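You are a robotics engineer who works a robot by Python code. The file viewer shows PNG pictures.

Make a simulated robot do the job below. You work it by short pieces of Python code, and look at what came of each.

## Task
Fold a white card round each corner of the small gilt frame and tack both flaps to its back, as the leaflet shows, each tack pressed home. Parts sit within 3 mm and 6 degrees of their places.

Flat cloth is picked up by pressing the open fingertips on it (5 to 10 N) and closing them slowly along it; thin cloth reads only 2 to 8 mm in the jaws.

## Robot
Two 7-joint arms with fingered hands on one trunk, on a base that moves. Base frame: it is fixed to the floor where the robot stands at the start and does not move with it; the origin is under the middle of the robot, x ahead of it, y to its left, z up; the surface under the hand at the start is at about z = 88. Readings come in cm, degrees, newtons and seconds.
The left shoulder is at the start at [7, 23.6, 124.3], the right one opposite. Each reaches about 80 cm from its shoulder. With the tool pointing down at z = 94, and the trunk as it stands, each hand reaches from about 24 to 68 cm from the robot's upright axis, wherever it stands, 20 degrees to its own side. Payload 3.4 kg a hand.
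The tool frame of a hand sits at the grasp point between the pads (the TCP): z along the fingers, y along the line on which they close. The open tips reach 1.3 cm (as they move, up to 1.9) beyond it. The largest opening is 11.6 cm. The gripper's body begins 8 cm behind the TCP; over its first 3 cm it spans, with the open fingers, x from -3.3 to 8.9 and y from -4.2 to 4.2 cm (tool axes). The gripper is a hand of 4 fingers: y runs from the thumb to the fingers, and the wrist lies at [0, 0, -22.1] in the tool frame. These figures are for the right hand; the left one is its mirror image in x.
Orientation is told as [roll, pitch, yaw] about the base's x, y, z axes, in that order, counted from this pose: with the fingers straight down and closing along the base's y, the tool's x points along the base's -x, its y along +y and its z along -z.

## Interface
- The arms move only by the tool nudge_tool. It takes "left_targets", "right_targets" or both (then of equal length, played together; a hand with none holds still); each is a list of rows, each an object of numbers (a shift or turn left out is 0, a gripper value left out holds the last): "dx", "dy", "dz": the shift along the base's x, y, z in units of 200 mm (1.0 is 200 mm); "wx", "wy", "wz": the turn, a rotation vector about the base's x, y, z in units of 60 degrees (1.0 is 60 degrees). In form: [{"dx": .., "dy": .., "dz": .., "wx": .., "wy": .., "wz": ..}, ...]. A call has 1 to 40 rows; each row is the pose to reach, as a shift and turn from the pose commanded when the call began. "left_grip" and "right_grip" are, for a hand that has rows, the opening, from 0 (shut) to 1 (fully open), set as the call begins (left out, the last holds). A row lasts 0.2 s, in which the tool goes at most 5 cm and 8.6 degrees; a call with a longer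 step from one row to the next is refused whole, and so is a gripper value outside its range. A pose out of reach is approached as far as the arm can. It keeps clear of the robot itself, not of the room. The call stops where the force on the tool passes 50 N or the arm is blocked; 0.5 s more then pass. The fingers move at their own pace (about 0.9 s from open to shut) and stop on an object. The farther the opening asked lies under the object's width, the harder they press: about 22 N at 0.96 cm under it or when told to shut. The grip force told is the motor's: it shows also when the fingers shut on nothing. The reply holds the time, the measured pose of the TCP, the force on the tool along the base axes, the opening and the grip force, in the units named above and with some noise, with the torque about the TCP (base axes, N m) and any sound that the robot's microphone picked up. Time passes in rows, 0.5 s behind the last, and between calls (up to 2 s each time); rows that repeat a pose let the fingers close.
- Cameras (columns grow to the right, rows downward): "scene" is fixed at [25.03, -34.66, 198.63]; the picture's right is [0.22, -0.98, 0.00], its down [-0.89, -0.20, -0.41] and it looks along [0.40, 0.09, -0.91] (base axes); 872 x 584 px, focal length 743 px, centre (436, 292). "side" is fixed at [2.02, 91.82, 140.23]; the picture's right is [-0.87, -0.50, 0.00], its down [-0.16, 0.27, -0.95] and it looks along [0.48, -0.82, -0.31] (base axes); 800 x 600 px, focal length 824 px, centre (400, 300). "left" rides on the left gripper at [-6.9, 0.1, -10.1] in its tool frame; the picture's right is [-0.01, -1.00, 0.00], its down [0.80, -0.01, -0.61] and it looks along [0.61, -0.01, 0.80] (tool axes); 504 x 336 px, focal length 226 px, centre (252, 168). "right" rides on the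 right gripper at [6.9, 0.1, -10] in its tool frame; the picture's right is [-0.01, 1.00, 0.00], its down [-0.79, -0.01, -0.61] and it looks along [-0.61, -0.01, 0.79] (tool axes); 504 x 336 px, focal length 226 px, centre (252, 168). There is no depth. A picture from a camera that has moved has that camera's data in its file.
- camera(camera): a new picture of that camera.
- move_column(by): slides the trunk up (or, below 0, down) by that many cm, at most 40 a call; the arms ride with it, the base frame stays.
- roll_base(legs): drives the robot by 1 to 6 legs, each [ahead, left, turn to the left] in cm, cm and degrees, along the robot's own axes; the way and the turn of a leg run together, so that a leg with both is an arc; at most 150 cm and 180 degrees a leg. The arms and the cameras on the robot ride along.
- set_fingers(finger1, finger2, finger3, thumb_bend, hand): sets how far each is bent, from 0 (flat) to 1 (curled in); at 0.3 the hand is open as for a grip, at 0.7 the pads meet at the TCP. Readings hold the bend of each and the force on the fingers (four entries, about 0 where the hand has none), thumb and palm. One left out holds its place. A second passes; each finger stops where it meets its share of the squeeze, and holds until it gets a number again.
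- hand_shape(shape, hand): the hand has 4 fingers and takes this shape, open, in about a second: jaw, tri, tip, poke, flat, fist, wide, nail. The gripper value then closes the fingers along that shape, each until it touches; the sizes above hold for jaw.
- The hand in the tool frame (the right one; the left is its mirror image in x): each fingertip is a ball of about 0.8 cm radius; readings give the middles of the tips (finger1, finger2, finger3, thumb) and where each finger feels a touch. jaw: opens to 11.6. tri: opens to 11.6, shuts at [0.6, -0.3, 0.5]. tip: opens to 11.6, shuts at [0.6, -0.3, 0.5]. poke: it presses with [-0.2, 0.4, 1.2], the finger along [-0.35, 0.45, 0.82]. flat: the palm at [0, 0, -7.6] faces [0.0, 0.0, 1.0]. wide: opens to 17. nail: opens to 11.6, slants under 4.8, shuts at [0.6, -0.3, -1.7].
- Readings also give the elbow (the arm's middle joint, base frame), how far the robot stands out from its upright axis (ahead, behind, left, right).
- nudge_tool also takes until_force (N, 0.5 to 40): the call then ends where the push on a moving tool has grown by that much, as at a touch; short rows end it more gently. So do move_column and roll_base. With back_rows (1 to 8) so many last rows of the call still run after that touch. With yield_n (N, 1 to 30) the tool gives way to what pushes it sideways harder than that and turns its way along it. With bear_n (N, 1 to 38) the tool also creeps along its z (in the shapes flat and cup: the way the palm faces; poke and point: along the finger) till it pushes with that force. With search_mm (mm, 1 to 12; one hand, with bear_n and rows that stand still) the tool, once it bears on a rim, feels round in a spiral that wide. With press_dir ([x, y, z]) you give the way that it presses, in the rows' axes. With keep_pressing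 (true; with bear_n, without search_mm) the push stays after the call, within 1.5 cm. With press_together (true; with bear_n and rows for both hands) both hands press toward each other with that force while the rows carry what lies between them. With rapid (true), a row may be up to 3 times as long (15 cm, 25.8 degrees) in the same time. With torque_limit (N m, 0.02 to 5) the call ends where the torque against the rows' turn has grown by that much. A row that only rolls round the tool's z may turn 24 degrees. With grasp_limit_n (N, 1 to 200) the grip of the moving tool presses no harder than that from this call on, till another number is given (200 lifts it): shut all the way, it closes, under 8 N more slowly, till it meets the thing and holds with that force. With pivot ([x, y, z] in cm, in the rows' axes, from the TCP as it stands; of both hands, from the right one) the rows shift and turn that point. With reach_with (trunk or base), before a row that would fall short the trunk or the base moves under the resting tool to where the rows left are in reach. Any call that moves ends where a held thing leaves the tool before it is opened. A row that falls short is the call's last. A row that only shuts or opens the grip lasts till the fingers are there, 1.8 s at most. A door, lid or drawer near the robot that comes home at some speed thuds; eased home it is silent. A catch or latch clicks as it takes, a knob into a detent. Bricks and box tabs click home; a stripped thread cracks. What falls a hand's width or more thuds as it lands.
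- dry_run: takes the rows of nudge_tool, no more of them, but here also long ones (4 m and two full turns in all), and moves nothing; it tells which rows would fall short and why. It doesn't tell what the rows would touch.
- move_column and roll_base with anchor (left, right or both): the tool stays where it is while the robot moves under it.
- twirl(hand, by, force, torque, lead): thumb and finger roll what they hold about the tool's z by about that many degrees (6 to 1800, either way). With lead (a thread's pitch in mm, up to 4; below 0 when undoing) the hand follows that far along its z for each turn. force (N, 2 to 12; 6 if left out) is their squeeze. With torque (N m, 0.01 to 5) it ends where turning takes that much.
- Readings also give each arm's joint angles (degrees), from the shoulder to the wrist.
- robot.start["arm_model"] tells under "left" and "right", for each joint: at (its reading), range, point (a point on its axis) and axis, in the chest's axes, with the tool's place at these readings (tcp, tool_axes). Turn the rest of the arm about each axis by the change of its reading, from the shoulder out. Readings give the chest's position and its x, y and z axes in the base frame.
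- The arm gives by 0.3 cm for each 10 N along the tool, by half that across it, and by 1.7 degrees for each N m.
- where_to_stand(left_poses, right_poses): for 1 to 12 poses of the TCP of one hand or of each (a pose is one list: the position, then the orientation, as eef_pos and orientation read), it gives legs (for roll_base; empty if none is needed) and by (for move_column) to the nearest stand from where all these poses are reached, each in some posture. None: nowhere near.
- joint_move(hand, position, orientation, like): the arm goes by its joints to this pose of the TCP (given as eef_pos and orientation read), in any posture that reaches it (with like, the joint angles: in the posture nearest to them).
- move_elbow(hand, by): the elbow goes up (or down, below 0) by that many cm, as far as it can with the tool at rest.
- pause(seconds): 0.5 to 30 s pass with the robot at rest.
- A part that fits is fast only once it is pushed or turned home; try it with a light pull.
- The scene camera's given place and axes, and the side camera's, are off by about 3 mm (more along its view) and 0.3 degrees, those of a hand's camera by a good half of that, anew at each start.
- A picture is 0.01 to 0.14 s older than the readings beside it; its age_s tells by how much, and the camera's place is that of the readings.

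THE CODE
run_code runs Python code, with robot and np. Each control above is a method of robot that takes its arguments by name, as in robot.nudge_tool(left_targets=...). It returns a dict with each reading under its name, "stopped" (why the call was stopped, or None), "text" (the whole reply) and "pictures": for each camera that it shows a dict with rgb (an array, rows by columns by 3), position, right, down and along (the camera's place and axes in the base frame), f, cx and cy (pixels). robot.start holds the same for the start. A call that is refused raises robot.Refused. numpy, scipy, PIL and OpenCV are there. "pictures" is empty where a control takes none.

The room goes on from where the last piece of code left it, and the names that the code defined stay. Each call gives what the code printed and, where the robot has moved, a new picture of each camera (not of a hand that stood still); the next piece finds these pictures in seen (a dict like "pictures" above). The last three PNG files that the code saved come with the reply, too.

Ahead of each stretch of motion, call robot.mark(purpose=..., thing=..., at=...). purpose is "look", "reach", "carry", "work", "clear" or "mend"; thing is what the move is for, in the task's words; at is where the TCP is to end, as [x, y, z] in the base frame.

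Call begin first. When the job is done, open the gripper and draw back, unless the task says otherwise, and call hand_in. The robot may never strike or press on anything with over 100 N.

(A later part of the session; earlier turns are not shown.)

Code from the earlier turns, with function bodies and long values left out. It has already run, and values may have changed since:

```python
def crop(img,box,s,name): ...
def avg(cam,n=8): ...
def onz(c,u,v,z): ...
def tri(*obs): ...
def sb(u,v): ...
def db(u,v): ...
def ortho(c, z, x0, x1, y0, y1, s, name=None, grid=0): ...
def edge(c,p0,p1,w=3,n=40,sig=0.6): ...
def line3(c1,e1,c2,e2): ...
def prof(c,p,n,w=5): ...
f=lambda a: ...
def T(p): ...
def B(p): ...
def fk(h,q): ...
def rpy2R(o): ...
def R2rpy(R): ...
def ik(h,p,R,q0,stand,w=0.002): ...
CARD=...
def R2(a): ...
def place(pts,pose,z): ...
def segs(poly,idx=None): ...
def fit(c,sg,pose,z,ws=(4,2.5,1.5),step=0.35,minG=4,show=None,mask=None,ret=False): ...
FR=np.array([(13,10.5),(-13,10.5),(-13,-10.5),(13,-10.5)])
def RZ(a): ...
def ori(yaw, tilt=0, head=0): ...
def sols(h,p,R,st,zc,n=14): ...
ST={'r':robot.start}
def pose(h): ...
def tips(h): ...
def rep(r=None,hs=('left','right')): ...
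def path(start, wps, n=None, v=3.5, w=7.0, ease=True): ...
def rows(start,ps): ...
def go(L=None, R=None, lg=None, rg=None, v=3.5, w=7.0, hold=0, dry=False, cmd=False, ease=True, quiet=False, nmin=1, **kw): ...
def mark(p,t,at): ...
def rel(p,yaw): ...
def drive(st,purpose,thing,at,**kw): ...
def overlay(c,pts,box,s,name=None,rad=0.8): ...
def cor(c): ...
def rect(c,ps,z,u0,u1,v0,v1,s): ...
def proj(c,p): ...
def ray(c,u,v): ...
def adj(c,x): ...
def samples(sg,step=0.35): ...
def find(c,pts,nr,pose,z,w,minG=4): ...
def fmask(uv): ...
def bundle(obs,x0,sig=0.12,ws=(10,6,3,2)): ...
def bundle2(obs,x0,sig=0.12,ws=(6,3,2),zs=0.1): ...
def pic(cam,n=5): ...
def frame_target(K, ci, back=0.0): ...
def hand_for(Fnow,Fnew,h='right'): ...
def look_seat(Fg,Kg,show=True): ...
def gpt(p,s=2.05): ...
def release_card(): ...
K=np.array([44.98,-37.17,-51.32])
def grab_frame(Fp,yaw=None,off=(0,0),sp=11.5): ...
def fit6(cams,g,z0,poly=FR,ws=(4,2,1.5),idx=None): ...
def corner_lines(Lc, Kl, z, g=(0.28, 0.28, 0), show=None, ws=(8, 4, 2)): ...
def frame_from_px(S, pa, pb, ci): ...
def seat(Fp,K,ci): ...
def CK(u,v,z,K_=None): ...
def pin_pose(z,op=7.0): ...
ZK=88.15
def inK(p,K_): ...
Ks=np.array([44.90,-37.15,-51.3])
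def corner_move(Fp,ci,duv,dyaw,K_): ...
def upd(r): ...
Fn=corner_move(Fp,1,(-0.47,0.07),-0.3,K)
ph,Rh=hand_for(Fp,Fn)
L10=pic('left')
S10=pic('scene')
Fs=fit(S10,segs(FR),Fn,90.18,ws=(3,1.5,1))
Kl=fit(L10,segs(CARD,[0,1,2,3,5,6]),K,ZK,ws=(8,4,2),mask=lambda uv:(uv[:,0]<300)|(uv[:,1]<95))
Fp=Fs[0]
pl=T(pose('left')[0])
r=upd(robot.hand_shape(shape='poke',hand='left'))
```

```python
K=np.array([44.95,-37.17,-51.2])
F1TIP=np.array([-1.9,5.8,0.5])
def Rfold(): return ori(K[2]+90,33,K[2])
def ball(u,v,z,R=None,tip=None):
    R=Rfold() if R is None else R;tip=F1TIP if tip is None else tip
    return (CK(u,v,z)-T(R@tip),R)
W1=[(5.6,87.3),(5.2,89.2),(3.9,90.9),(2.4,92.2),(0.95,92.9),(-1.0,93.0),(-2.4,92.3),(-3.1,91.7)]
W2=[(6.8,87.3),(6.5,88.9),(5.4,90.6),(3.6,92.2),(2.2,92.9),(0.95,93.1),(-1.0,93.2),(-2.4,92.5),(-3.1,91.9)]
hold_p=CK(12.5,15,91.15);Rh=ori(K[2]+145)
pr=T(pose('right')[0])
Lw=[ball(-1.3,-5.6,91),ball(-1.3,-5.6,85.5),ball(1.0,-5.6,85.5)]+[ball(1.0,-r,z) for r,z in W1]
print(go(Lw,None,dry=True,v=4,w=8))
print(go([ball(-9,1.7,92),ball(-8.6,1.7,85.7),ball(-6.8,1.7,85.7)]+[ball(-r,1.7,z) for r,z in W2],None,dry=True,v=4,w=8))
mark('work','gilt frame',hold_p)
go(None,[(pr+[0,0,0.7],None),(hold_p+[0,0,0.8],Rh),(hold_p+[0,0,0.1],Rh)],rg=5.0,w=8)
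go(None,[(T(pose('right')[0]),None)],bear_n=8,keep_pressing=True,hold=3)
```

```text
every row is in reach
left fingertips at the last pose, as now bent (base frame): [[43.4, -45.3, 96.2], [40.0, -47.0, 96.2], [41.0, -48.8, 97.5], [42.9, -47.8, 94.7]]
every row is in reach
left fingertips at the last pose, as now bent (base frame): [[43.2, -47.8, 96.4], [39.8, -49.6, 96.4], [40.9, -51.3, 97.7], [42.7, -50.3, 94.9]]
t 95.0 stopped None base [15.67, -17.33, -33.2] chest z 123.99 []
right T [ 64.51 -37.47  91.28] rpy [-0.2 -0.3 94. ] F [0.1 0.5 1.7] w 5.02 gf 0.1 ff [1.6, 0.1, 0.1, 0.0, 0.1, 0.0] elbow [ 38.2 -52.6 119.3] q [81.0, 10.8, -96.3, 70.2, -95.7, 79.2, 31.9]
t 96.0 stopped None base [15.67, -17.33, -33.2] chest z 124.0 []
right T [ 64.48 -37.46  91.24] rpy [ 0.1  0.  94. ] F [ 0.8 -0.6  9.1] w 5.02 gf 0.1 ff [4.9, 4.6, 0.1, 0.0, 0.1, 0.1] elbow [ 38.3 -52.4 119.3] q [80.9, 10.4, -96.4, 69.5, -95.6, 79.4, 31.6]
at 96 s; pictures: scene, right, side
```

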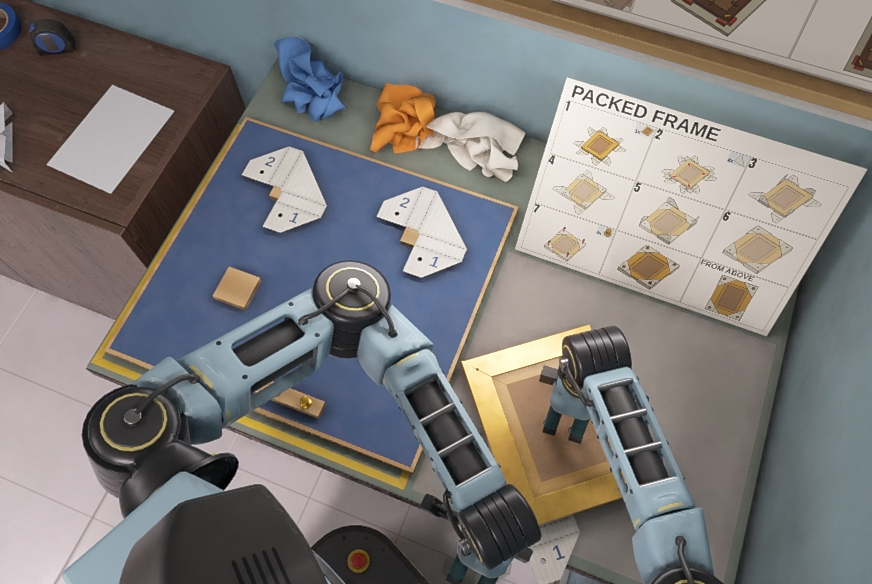

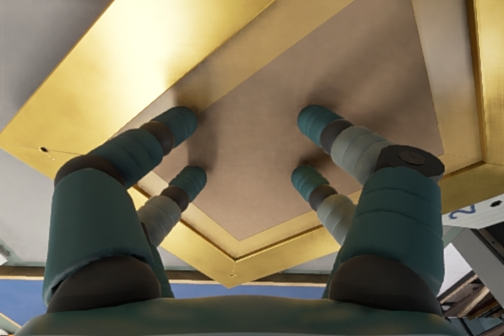

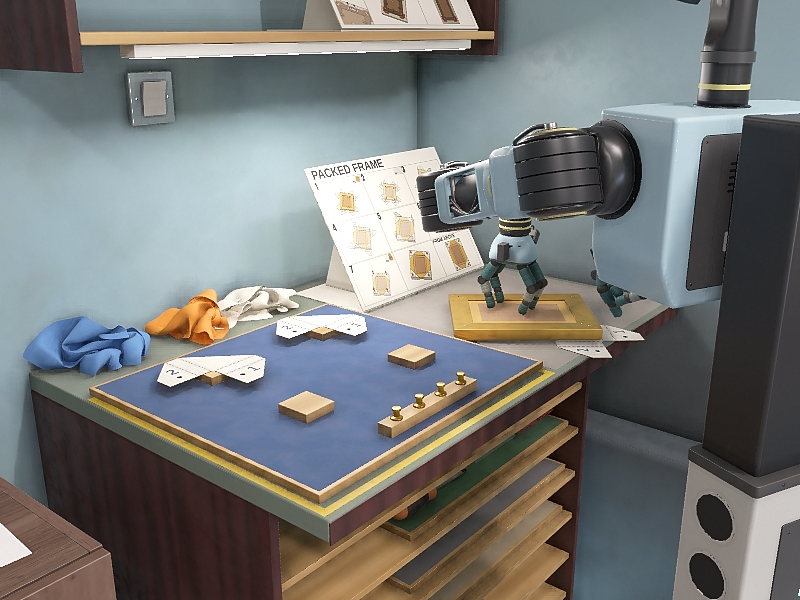

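```python
mark('reach','flap 1',ball(0.2,-5.6,85.5)[0])
upd(robot.hand_shape(shape='jaw',hand='left'))
go([ball(-1.8,-5.4,91),ball(-1.8,-5.6,87.5),ball(-0.9,-5.6,85.5),ball(0.2,-5.6,85.5)],lg=10.0,v=2.5,w=8)
print([inK(B(t),K) for t in tips('left')]);rep(hs=['right'])
```

```text
t 100.0 stopped None base [15.67, -17.33, -33.2] chest z 123.94 []
left T [ 42.07 -45.64  89.11] rpy [-33.2  -0.   38.8] F [ 0.5  0.5 -0.1] w 10.1 gf 0.0 ff [0.0, 0.0, 0.0, 0.1, 0.0, 0.1] elbow [ 53.9 -14.8 117.5] q [77.6, -12.6, -111.7, 95.9, -139.3, 73.8, 96.6]
[array([ 0.23, -5.69, 85.54]), array([ 0.23, -9.48, 85.49]), array([ 9.77, -9.44, 91.8 ]), array([ 9.94, -5.65, 91.94])]
t 100.0 stopped None base [15.67, -17.33, -33.2] chest z 123.94 []
right T [ 64.29 -37.48  91.14] rpy [ 0.3 -0.1 94. ] F [-1.6 -1.7  7.2] w 5.13 gf 0.1 ff [4.1, 3.0, 0.3, 0.1, 0.1, 0.0] elbow [ 38.3 -52.4 119.3] q [80.9, 10.3, -96.3, 69.3, -95.5, 79.6, 31.5]
at 100 s; pictures: scene, left, side
```

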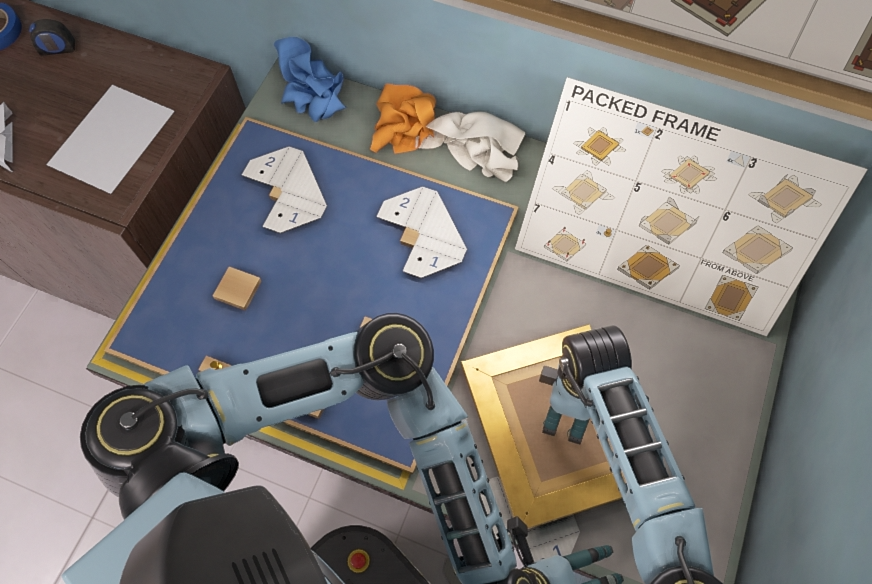

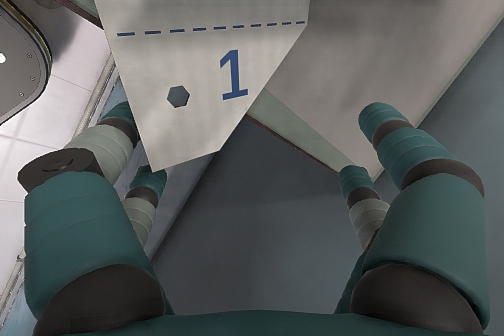

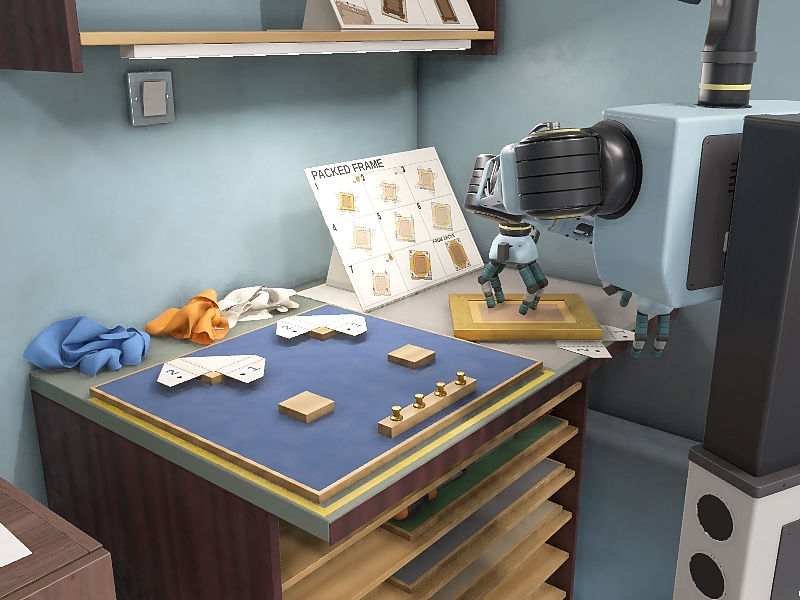

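```python
Lc=pic('left')
Kl=fit(Lc,segs(CARD,[5,6,7]),K,ZK,ws=(10,5,2));print(Kl)
pts=[CK(u,-5.65,88.07) for u in (0.39,0,-0.4,-0.8)]+[CK(0.39,v,88.07) for v in(-3,-7.3)]
overlay(Lc,pts,(60,40,260,220),6,'a.png',rad=0.03);print([proj(Lc,B(p)) for p in pts])
```

```text
(array([ 44.62, -37.13, -50.67]), 44, 47, 0.2)
[array([144.22, 132.78]), array([133.73, 135.36]), array([122.53, 138.12]), array([110.86, 141.  ]), array([121.54,  60.18]), array([154.67, 166.23])]
at 100 s; pictures: a.png
```

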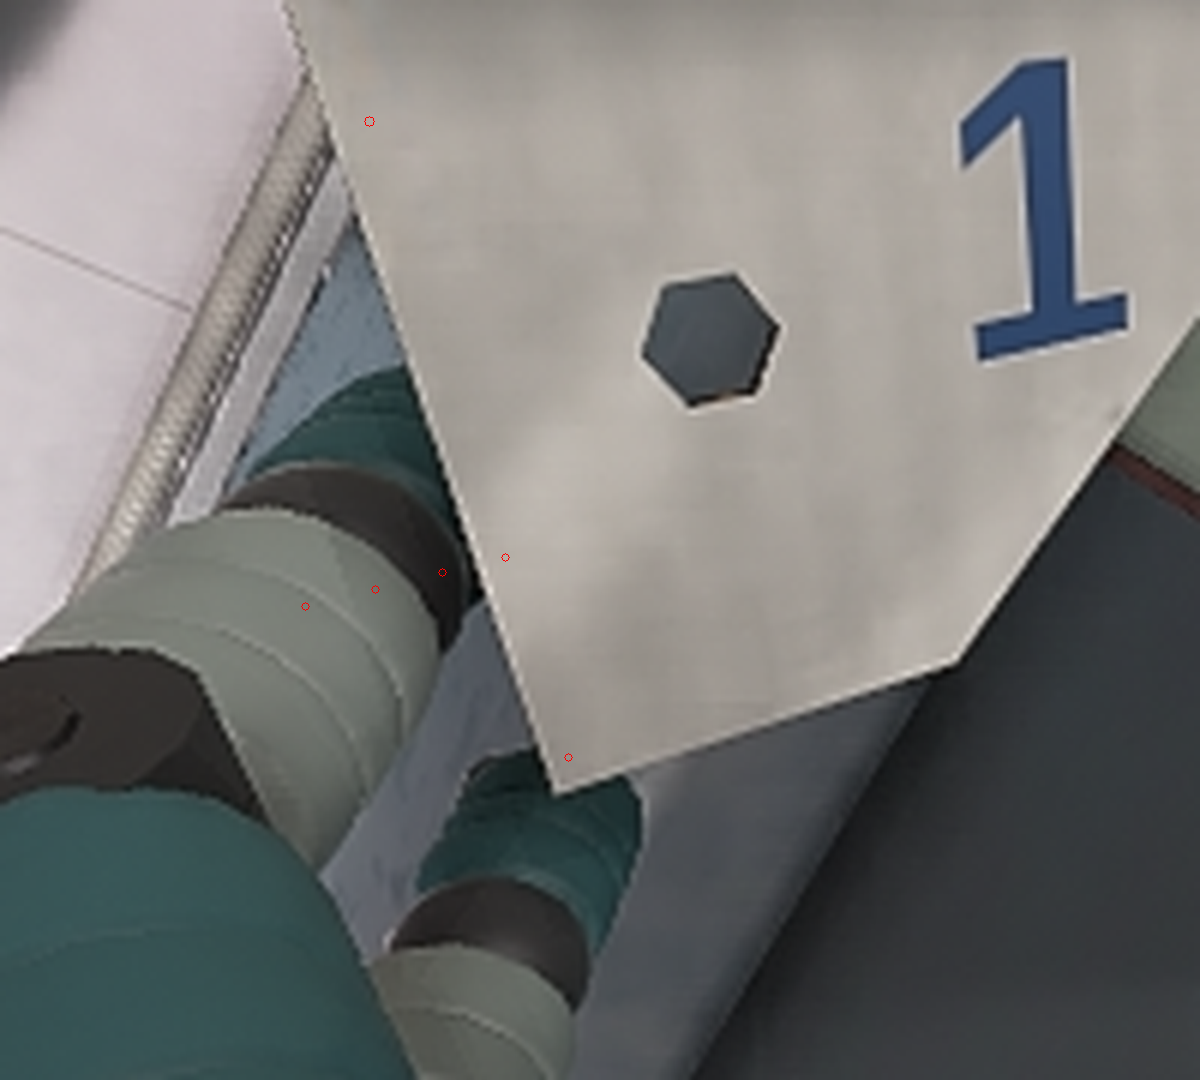

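```python
U1=0.9
mark('work','flap 1',ball(U1,3.1,91.4)[0])
go([ball(U1,-5.6,85.25)]+[ball(U1,-r,z) for r,z in W1[:3]],v=0.7,ease=False,until_force=6,cmd=True);rep(hs=['right'])
```

```text
t 103.4 stopped None base [15.67, -17.33, -33.2] chest z 123.8 []
left T [ 43.88 -45.27  94.55] rpy [-33.2   0.1  38.9] F [-1.1  0.7 -0.1] w 10.07 gf 0.1 ff [0.8, 0.0, 0.1, 0.0, 0.0, 0.0] elbow [ 55.5 -13.4 120.3] q [84.2, -8.0, -105.6, 102.3, -133.3, 76.7, 93.7]
t 103.4 stopped None base [15.67, -17.33, -33.2] chest z 123.8 []
right T [ 64.23 -37.38  91.1 ] rpy [-0.  -0.2 94.2] F [1.2 0.3 7.5] w 5.0 gf 0.1 ff [4.0, 1.4, 1.6, 0.1, 0.1, 0.1] elbow [ 38.  -52.5 119.2] q [81.0, 10.3, -96.3, 69.5, -95.6, 79.5, 31.5]
at 103 s; pictures: scene, left, side
```

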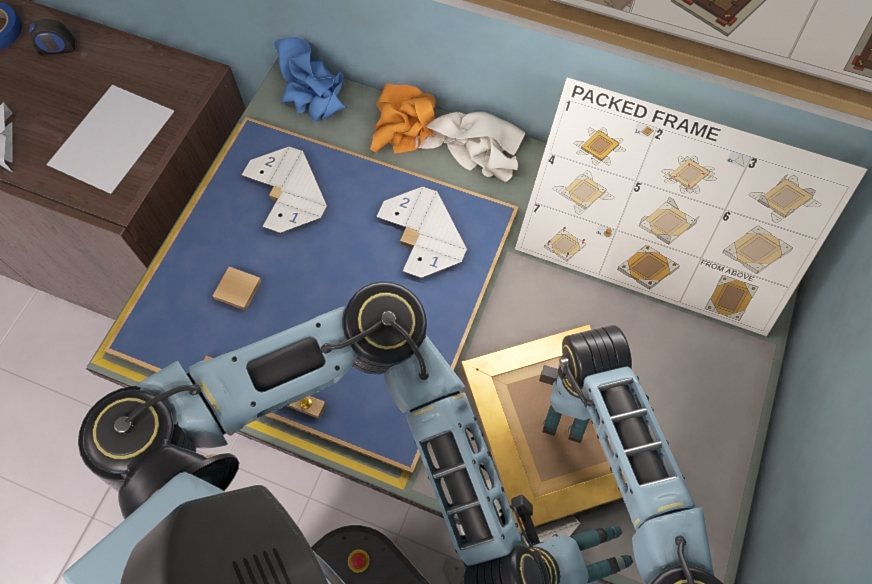

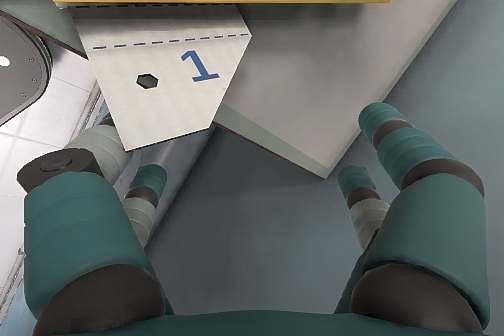

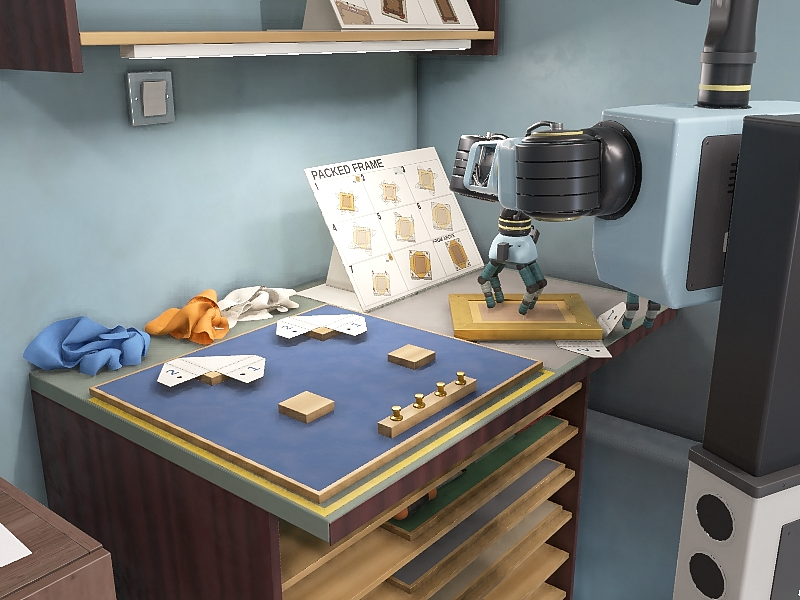

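```python
go([ball(1.1 if r>0 else 1.3,-r,z) for r,z in W1[3:]],v=0.7,ease=False,until_force=7,cmd=True);rep(hs=['right']);print(ST['r'].get('left_touch'),[inK(B(t),K) for t in tips('left')][0])
```

```text
t 107.3 stopped None base [15.67, -17.32, -33.2] chest z 123.89 []
left T [ 49.7  -41.04  95.37] rpy [-33.1  -0.1  38.8] F [ 0.4 -0.9  0.2] w 10.04 gf 0.1 ff [1.0, 0.0, 0.1, 0.0, 0.0, 0.1] elbow [ 59.2  -7.6 121.4] q [86.6, 6.0, -105.6, 111.4, -133.5, 73.5, 89.5]
t 107.3 stopped None base [15.67, -17.32, -33.2] chest z 123.89 []
right T [ 64.44 -37.56  91.3 ] rpy [ 0.2 -0.1 93.9] F [ 0.4 -0.4  8.9] w 5.0 gf 0.1 ff [2.0, 5.7, 0.4, 0.0, 0.0, 0.0] elbow [ 38.4 -52.3 119.4] q [81.0, 10.3, -96.2, 69.4, -95.4, 79.7, 31.5]
[[-2.35, 6.4, 1.15], None, None, None] [ 1.35  3.18 91.81]
at 107 s; pictures: scene, left, side
```

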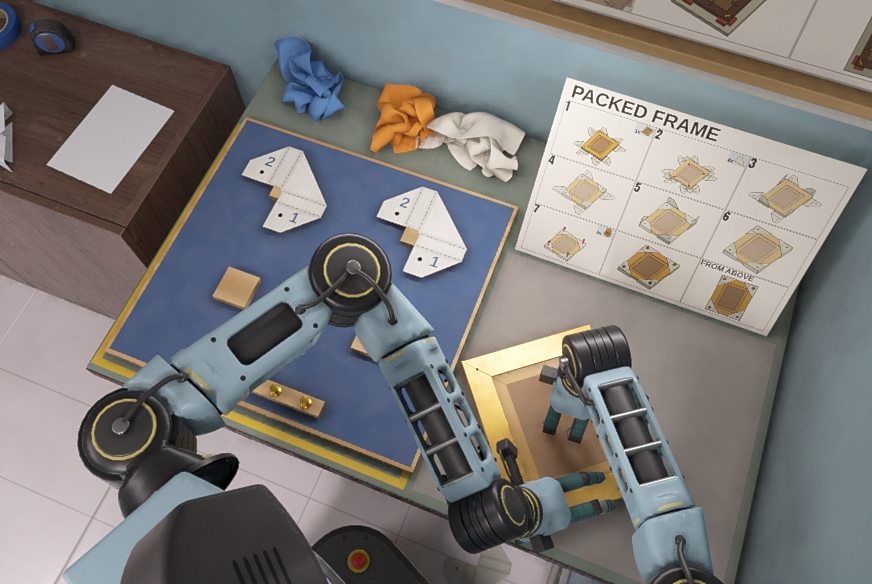

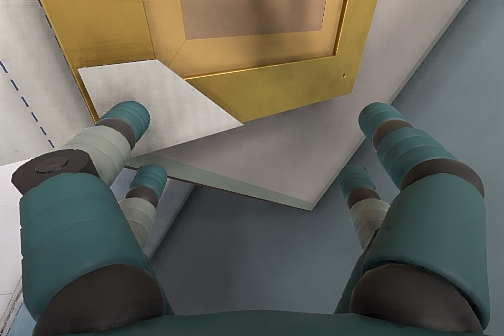

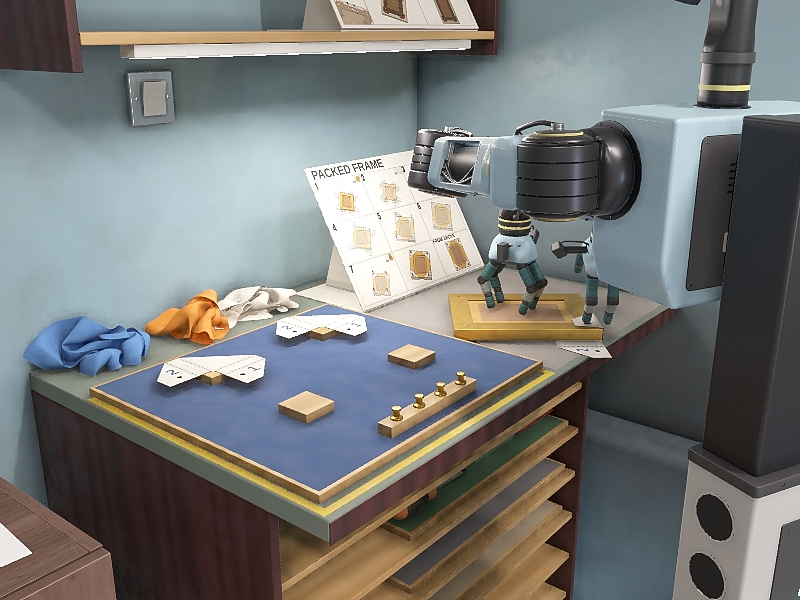

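```python
go([ball(1.35,3.3,90.9)],v=0.3,ease=False,until_force=6,cmd=True);print([inK(B(t),K) for t in tips('left')][0],ST['r'].get('left_touch'))
Lc=pic('left');crop(Lc['rgb'],(0,0,380,220),4,'a.png')
```

```text
t 108.7 stopped stopped in row 3 (left hand): the force on the tool changed by as much as was asked; the commanded pose now lies on the row's line, as far along as the tool got base [15.67, -17.32, -33.2] chest z 123.88 []
left T [ 49.68 -40.95  95.08] rpy [-32.9   0.   38.9] F [ 0.4 -0.5  3. ] w 10.12 gf 0.1 ff [2.6, 0.1, 0.0, 0.0, 0.0, 0.0] elbow [ 59.4  -7.7 121.2] q [86.2, 6.0, -105.7, 111.1, -133.6, 73.4, 89.4]
clock: 108.7
[ 1.46  3.25 91.56] [[-1.48, 6.27, 1.22], None, None, None]
at 109 s; pictures: scene, left, side, a.png
```

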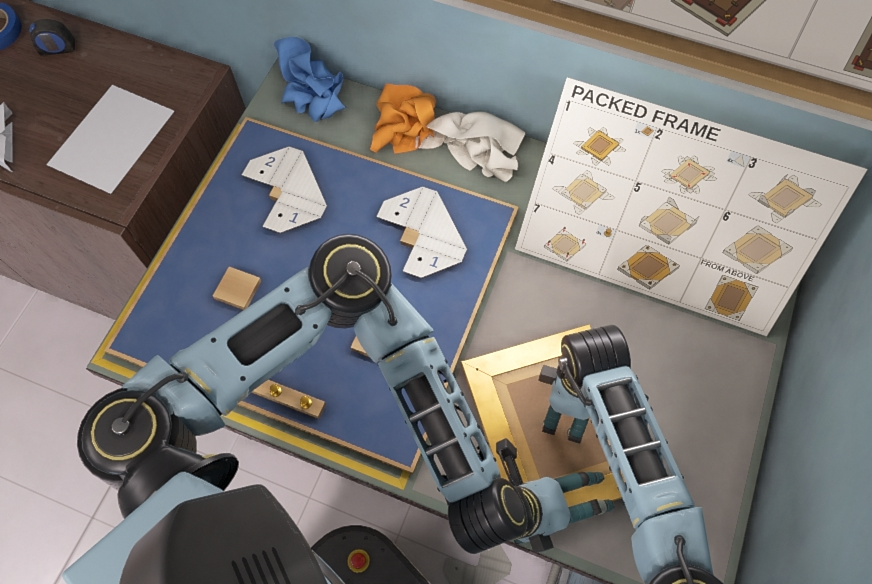

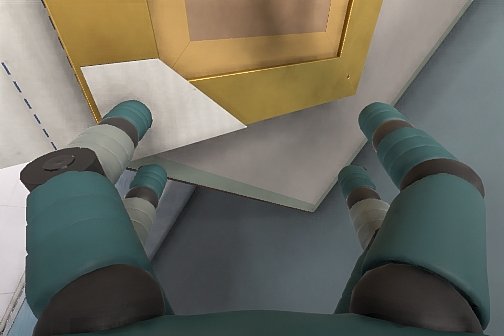

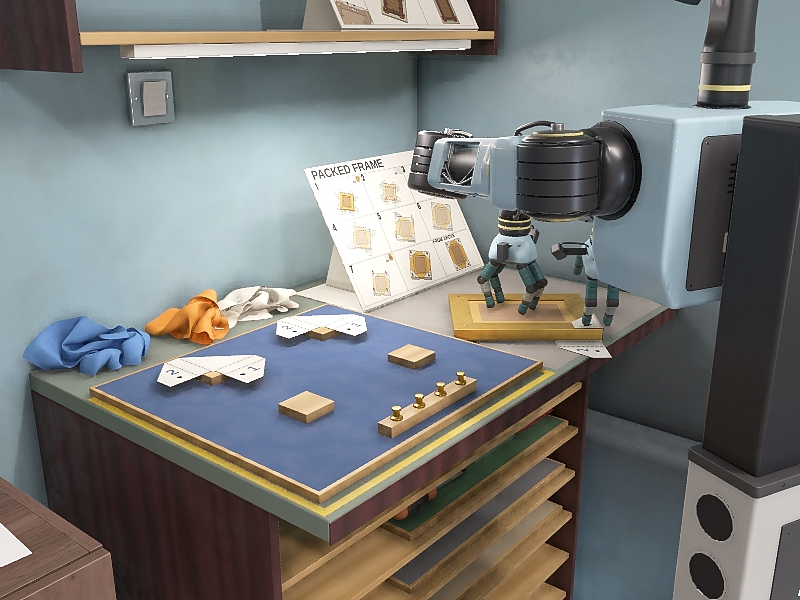

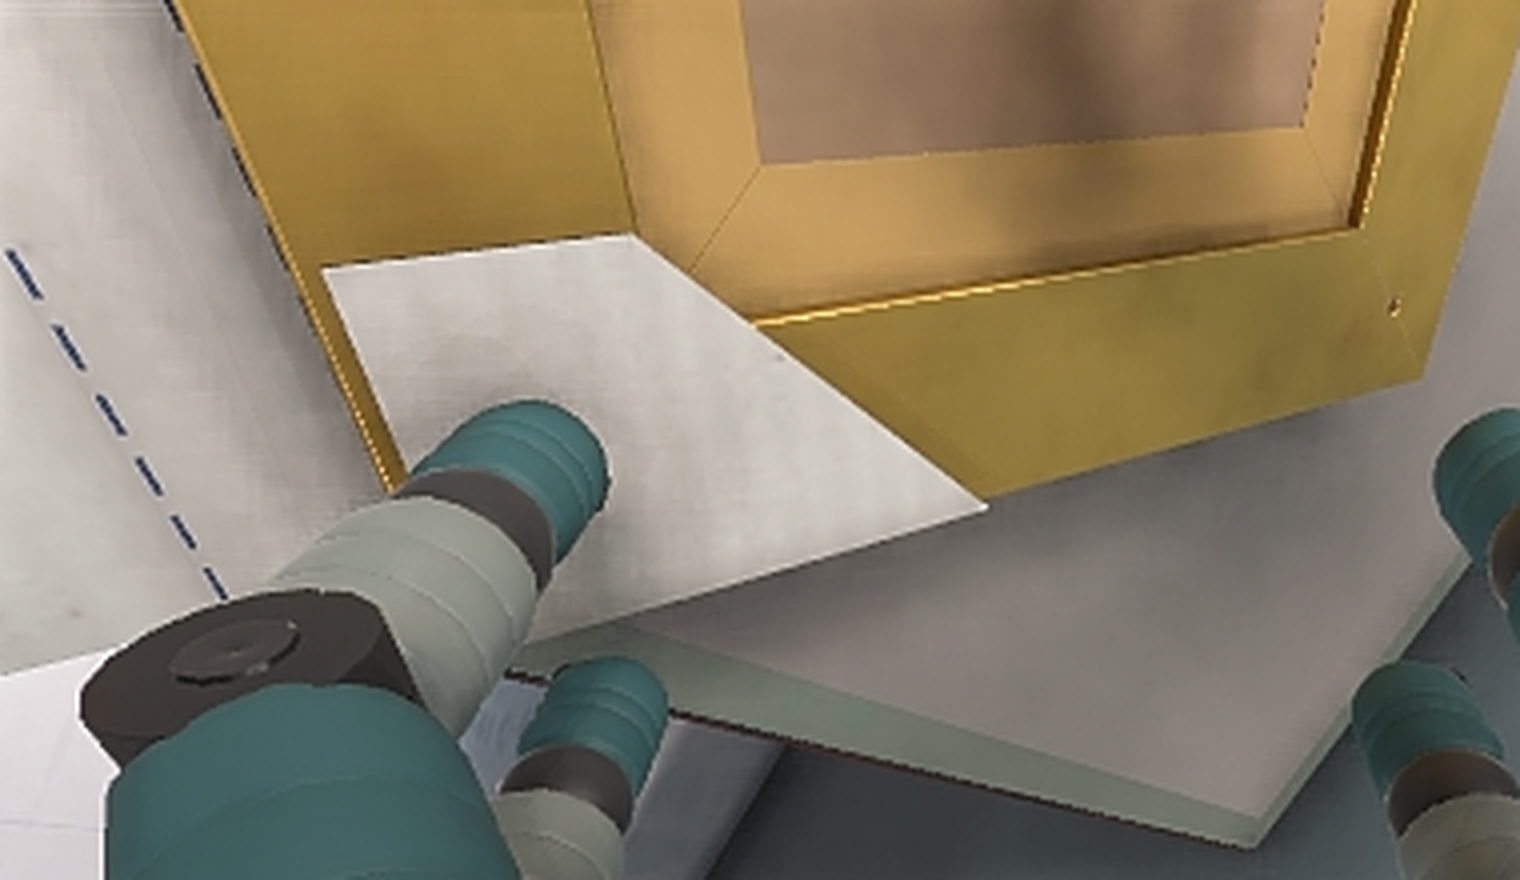

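```python
def locF(Lc,z=90.3,show=None,sg=None):
    # frame corner frame (origin at corner, u,v along the rails)
    c=np.r_[CK(0.25,0.25,0)[:2],K[2]]
    sg=sg or [((0,6),(0,10)),((9.5,0),(21,0)),((6,3.6),(17,3.6)),((3.6,6),(3.6,10))]
    return fit(Lc,sg,c,z,ws=(12,6,3,2),show=show,mask=fmask,minG=2)
r=locF(Lc,show='b.png');print(r);FC=r[0]
for n,q in [('tipA',(321/4,268/4)),('tipB',(633/4,234/4)),('crease end',(988/4,507/4)),('crease',(540/4,638/4))]: print(n,inK(onz(Lc,*q,90.48),FC))
print('frame hole',inK(onz(Lc,1394/4,305/4,90.3),FC))
mark('reach','flap 2',ball(-8.6,1.7,85.7)[0])
go([ball(1.3,3.2,93.0),ball(-1.5,2.8,95)],v=1.5)
Lc2=pic('left');crop(Lc2['rgb'],(0,0,380,220),4,'a.png');D=pic('side');crop(D['rgb'],(540,290,660,380),10,'c.png')
```

```text
(array([ 44.97, -36.79, -51.48]), 63, 81, 0.11)
tipA [ 0.28  4.83 90.48]
tipB [ 3.5   4.86 90.48]
crease end [ 8.58 -0.09 90.48]
crease [ 1.05 -0.18 90.48]
frame hole [19.19  1.94 90.3 ]
t 110.5 stopped None base [15.67, -17.33, -33.2] chest z 123.89 []
left T [ 47.68 -39.08  98.59] rpy [-33.2   0.   38.9] F [ 0.8 -0.3 -0.1] w 10.07 gf 0.1 ff [0.0, 0.1, 0.1, 0.0, 0.0, 0.0] elbow [ 59.7  -6.9 122.7] q [89.0, 7.6, -102.0, 119.0, -130.7, 79.1, 91.9]
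at 111 s; pictures: scene, left, side, b.png, a.png, c.png
```

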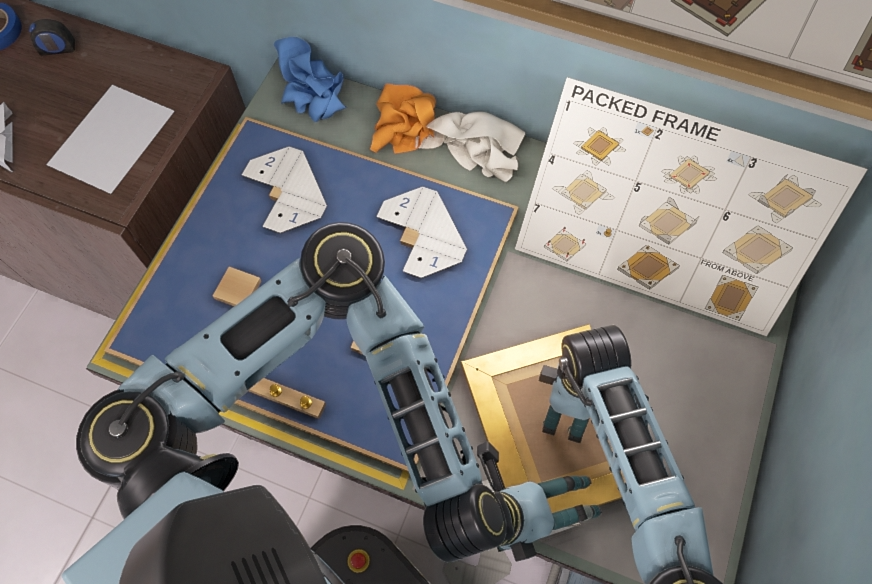

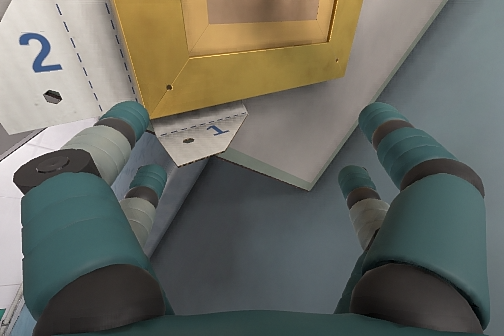

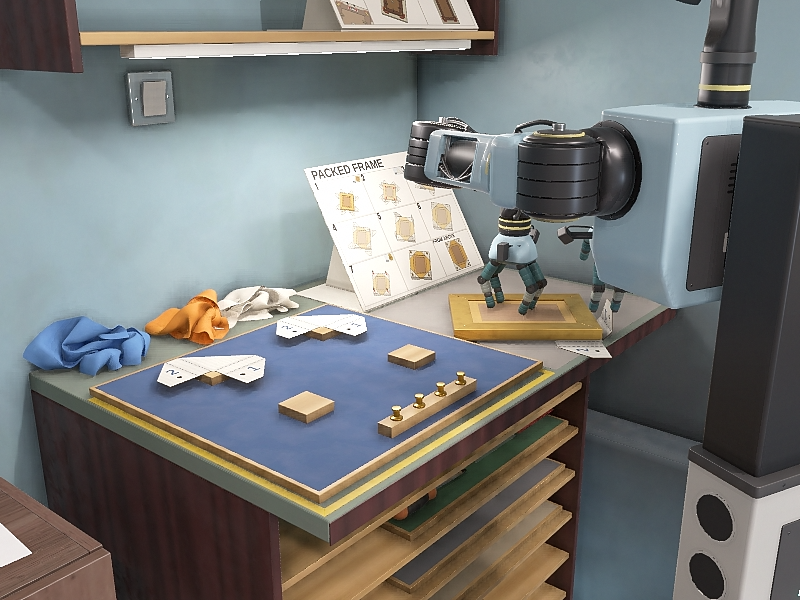

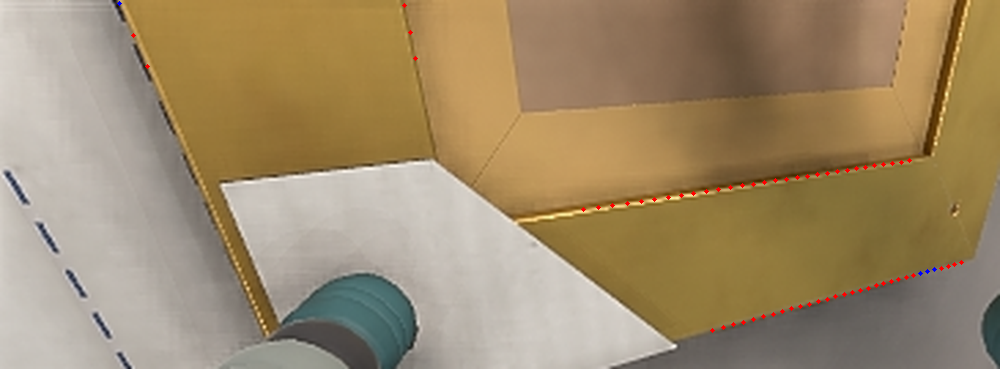

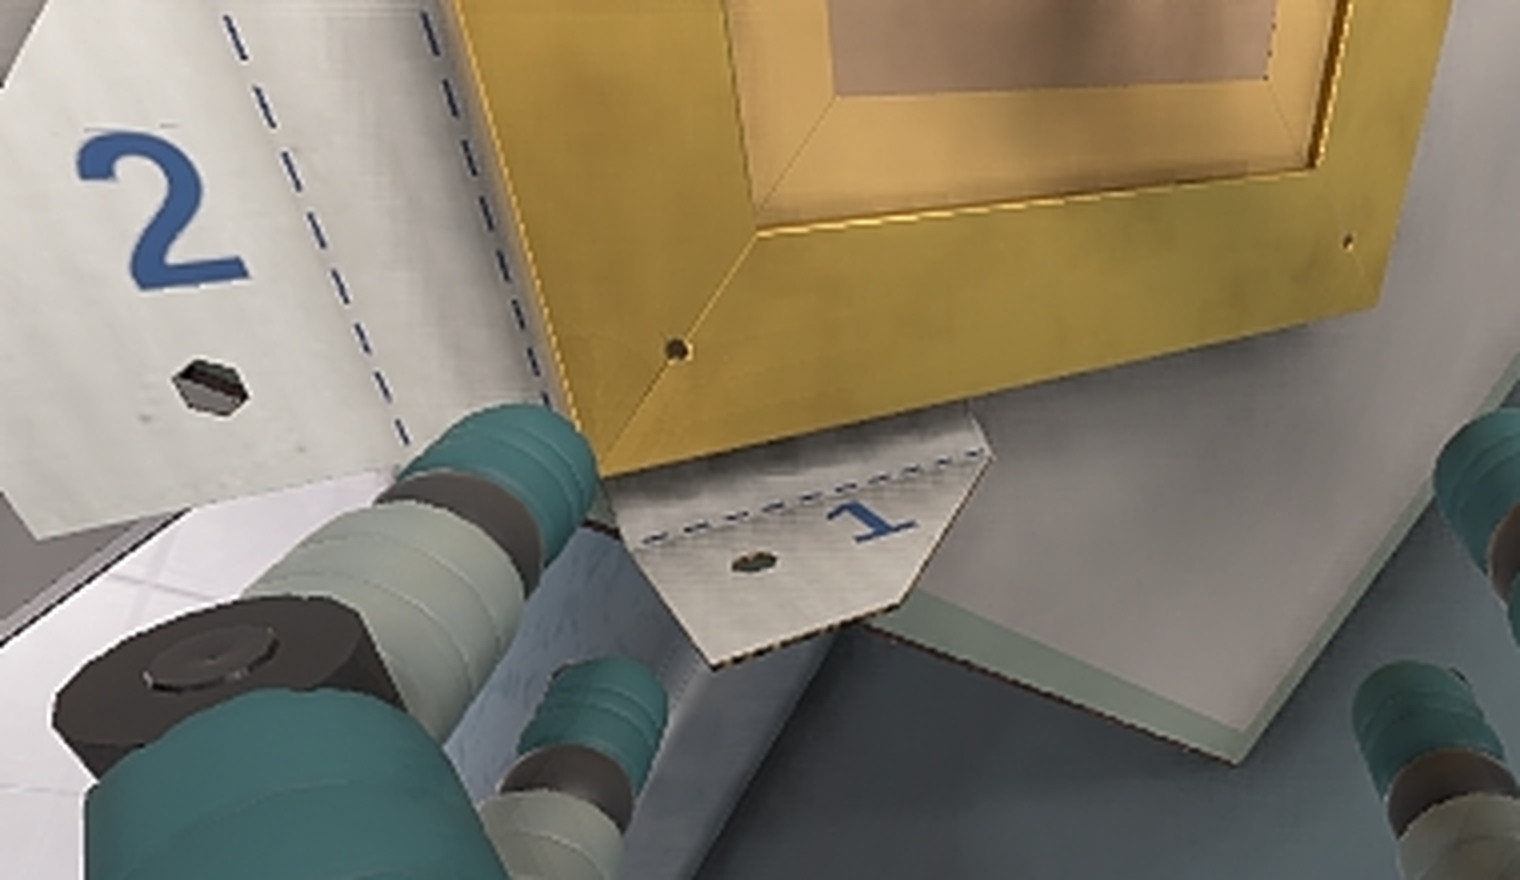

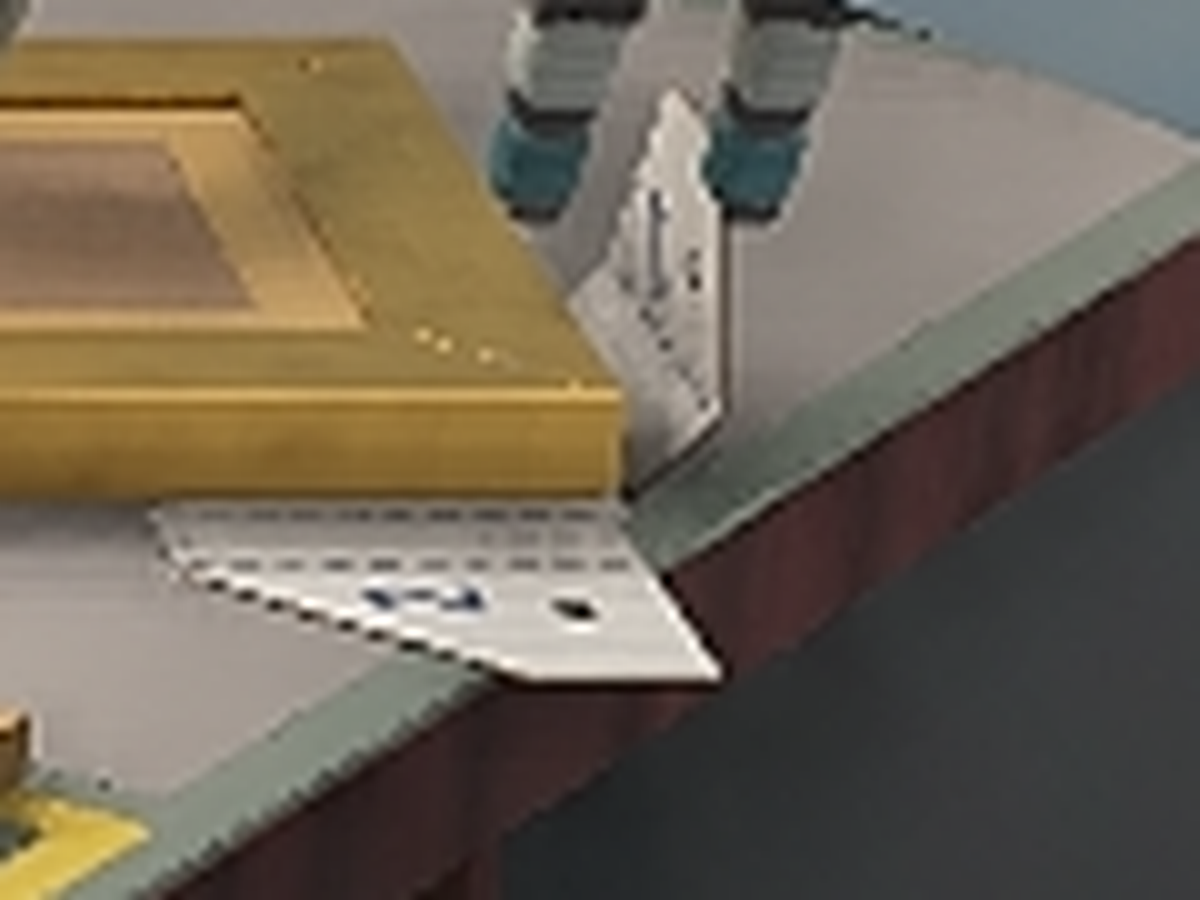

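```python
def Rf(d=0,t=33): return ori(K[2]+90+d,t,K[2]+d)
Lw=[ball(-7.5,1.9,93,Rf(12)),ball(-8.7,1.7,88.5,Rf(15)),ball(-8.3,1.7,85.6,Rf(15)),ball(-7.2,1.7,85.5,Rf(15))]
L2w=[ball(-6.9,1.7,85.4,Rf(15)),ball(-6.85,1.7,87.3,Rf(15)),ball(-6.5,1.7,88.9,Rf(13)),ball(-5.4,1.6,90.6,Rf(9)),ball(-3.6,1.4,92.2,Rf(4)),ball(-2.0,1.2,92.9,Rf(0)),ball(-0.3,1.1,93.1,Rf(0))]
print(go(Lw+L2w,dry=True,v=3,w=8))
mark('reach','flap 2',Lw[-1][0])
go(Lw,v=2.2,cmd=True);print([inK(B(t),K) for t in tips('left')])
```

```text
every row is in reach
left fingertips at the last pose, as now bent (base frame): [[39.5, -42.8, 93.0], [36.2, -44.7, 93.0], [41.1, -53.0, 99.3], [44.4, -51.2, 99.3]]
t 112.8 stopped None base [15.67, -17.32, -33.2] chest z 123.99 []
left T [ 44.28 -34.68  88.96] rpy [-33.2   0.1  53.8] F [ 0.1  1.1 -0.2] w 10.08 gf 0.1 ff [0.7, 0.0, 0.1, 0.1, 0.1, 0.0] elbow [ 57.  -10.  116.8] q [77.8, -0.2, -115.2, 116.6, -143.8, 87.6, 116.4]
[array([-7.45,  1.63, 85.44]), array([-6.27, -2.01, 85.34]), array([ 2.93,  0.5 , 91.66]), array([ 2.11,  4.21, 91.78])]
at 113 s; pictures: scene, left, side
```

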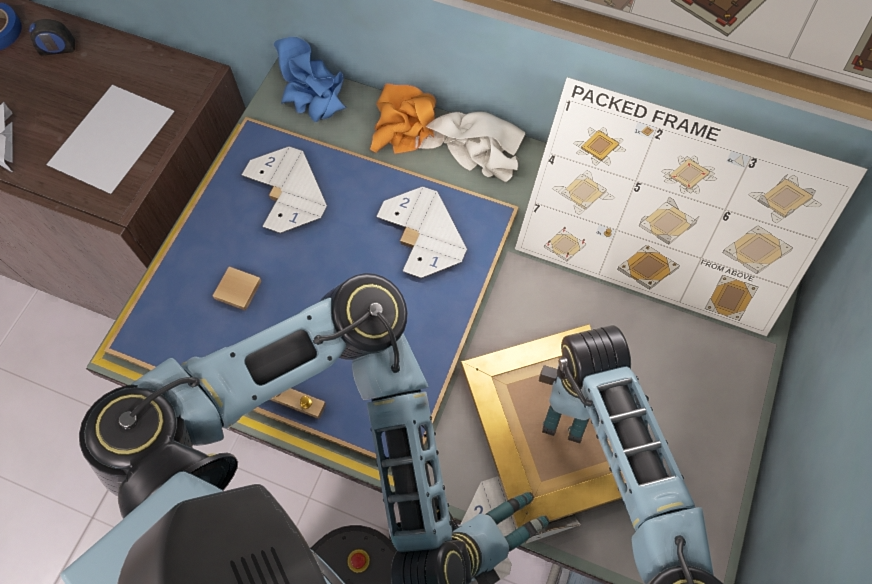

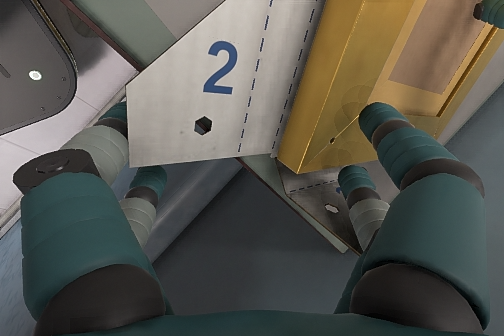

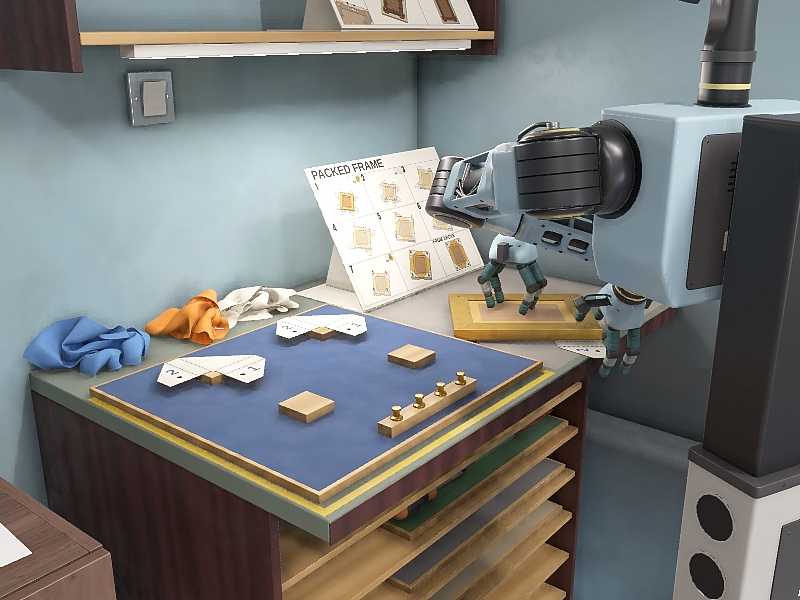

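```python
r=ST['r'];p,R=pose('left');print(r.get('left_touch'),r['left_fingertips'])
for t in r.get('left_touch') or []:
    if t: print(inK(p+R@np.array(t),K))
Lc=pic('left');print(fit(Lc,segs(CARD,[1,2,3]),K,ZK,ws=(12,6,2),show='a.png'),locF(Lc,sg=[((0,0),(0,10)),((0,0),(4,0)),((3.6,4),(3.6,10))]))
```

```text
[[-1.65, 4.88, -2.08], None, None, None] [[-1.89, 5.91, 0.34], [1.93, 5.8, 0.53], [1.89, -5.64, 0.47], [-1.9, -5.85, 0.45]]
[-7.83  1.29 88.03]
(array([ 44.77, -37.08, -50.88]), 40, 47, 0.2) (array([ 45.13, -37.15, -51.3 ]), 43, 53, 0.13)
at 113 s; pictures: a.png
```

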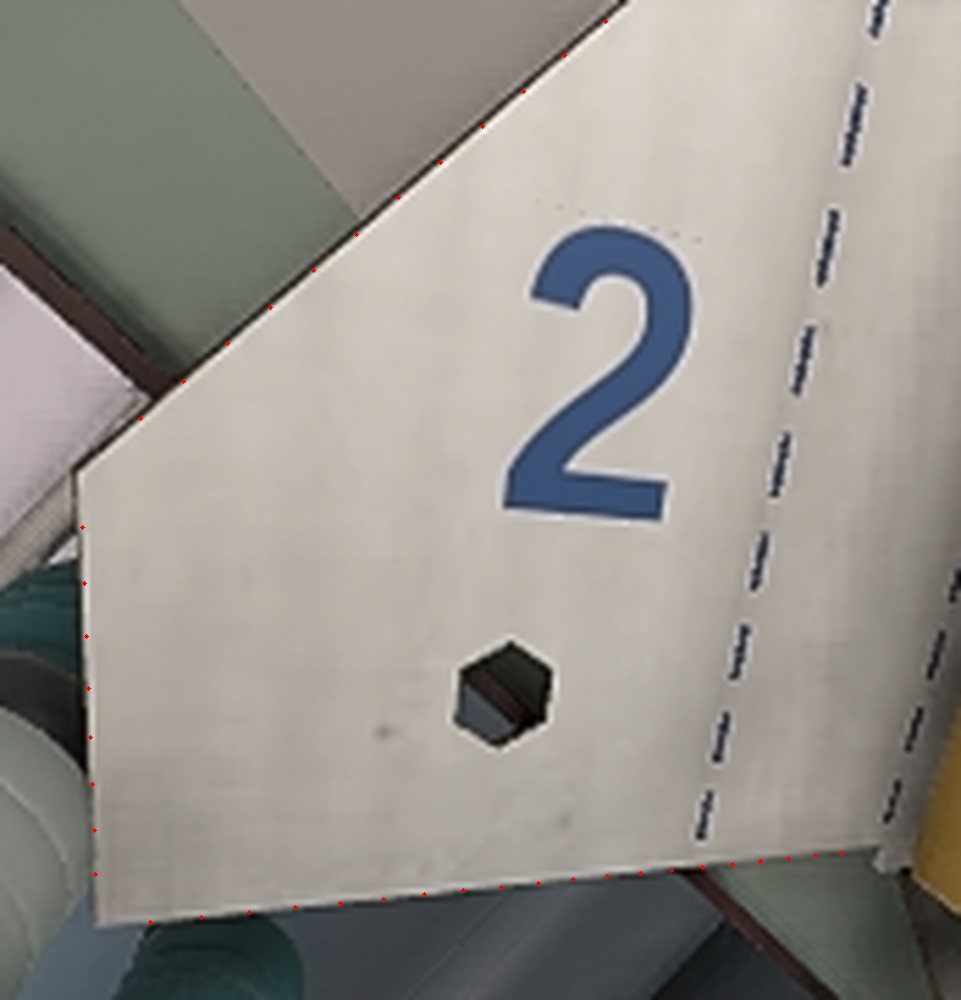

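```python
K=np.array([44.8,-37.1,-51.1])
L2w=[ball(-7.1,1.7,86.9,Rf(15)),ball(-6.5,1.7,88.8,Rf(13)),ball(-5.4,1.6,90.55,Rf(9)),ball(-4.0,1.4,92.0,Rf(4)),ball(-2.3,1.2,92.9,Rf(0)),ball(-0.2,1.1,93.1,Rf(0))]
mark('work','flap 2',L2w[-1][0])
go(L2w,v=0.7,ease=False,until_force=6,cmd=True);rep(hs=['right'])
D=pic('side');crop(D['rgb'],(540,290,660,380),10,'c.png')
```

```text
t 118.0 stopped None base [15.67, -17.32, -33.2] chest z 124.0 []
left T [ 46.95 -40.92  96.59] rpy [-33.1   0.   38.8] F [0.1 1.4 0.1] w 10.11 gf 0.0 ff [1.0, 0.1, 0.0, 0.1, 0.0, 0.1] elbow [ 58.7  -9.  122.1] q [87.6, 2.8, -104.4, 113.5, -132.3, 77.1, 93.1]
t 118.0 stopped None base [15.67, -17.32, -33.2] chest z 124.0 []
right T [ 64.32 -37.58  91.15] rpy [ 0.4 -0.3 94.1] F [-0.2 -2.   8.6] w 4.98 gf 0.1 ff [1.4, 7.5, 0.1, 0.1, 0.1, 0.1] elbow [ 38.2 -52.2 119.2] q [80.8, 10.3, -96.2, 69.2, -95.4, 79.7, 31.2]
at 118 s; pictures: scene, left, side, c.png
```

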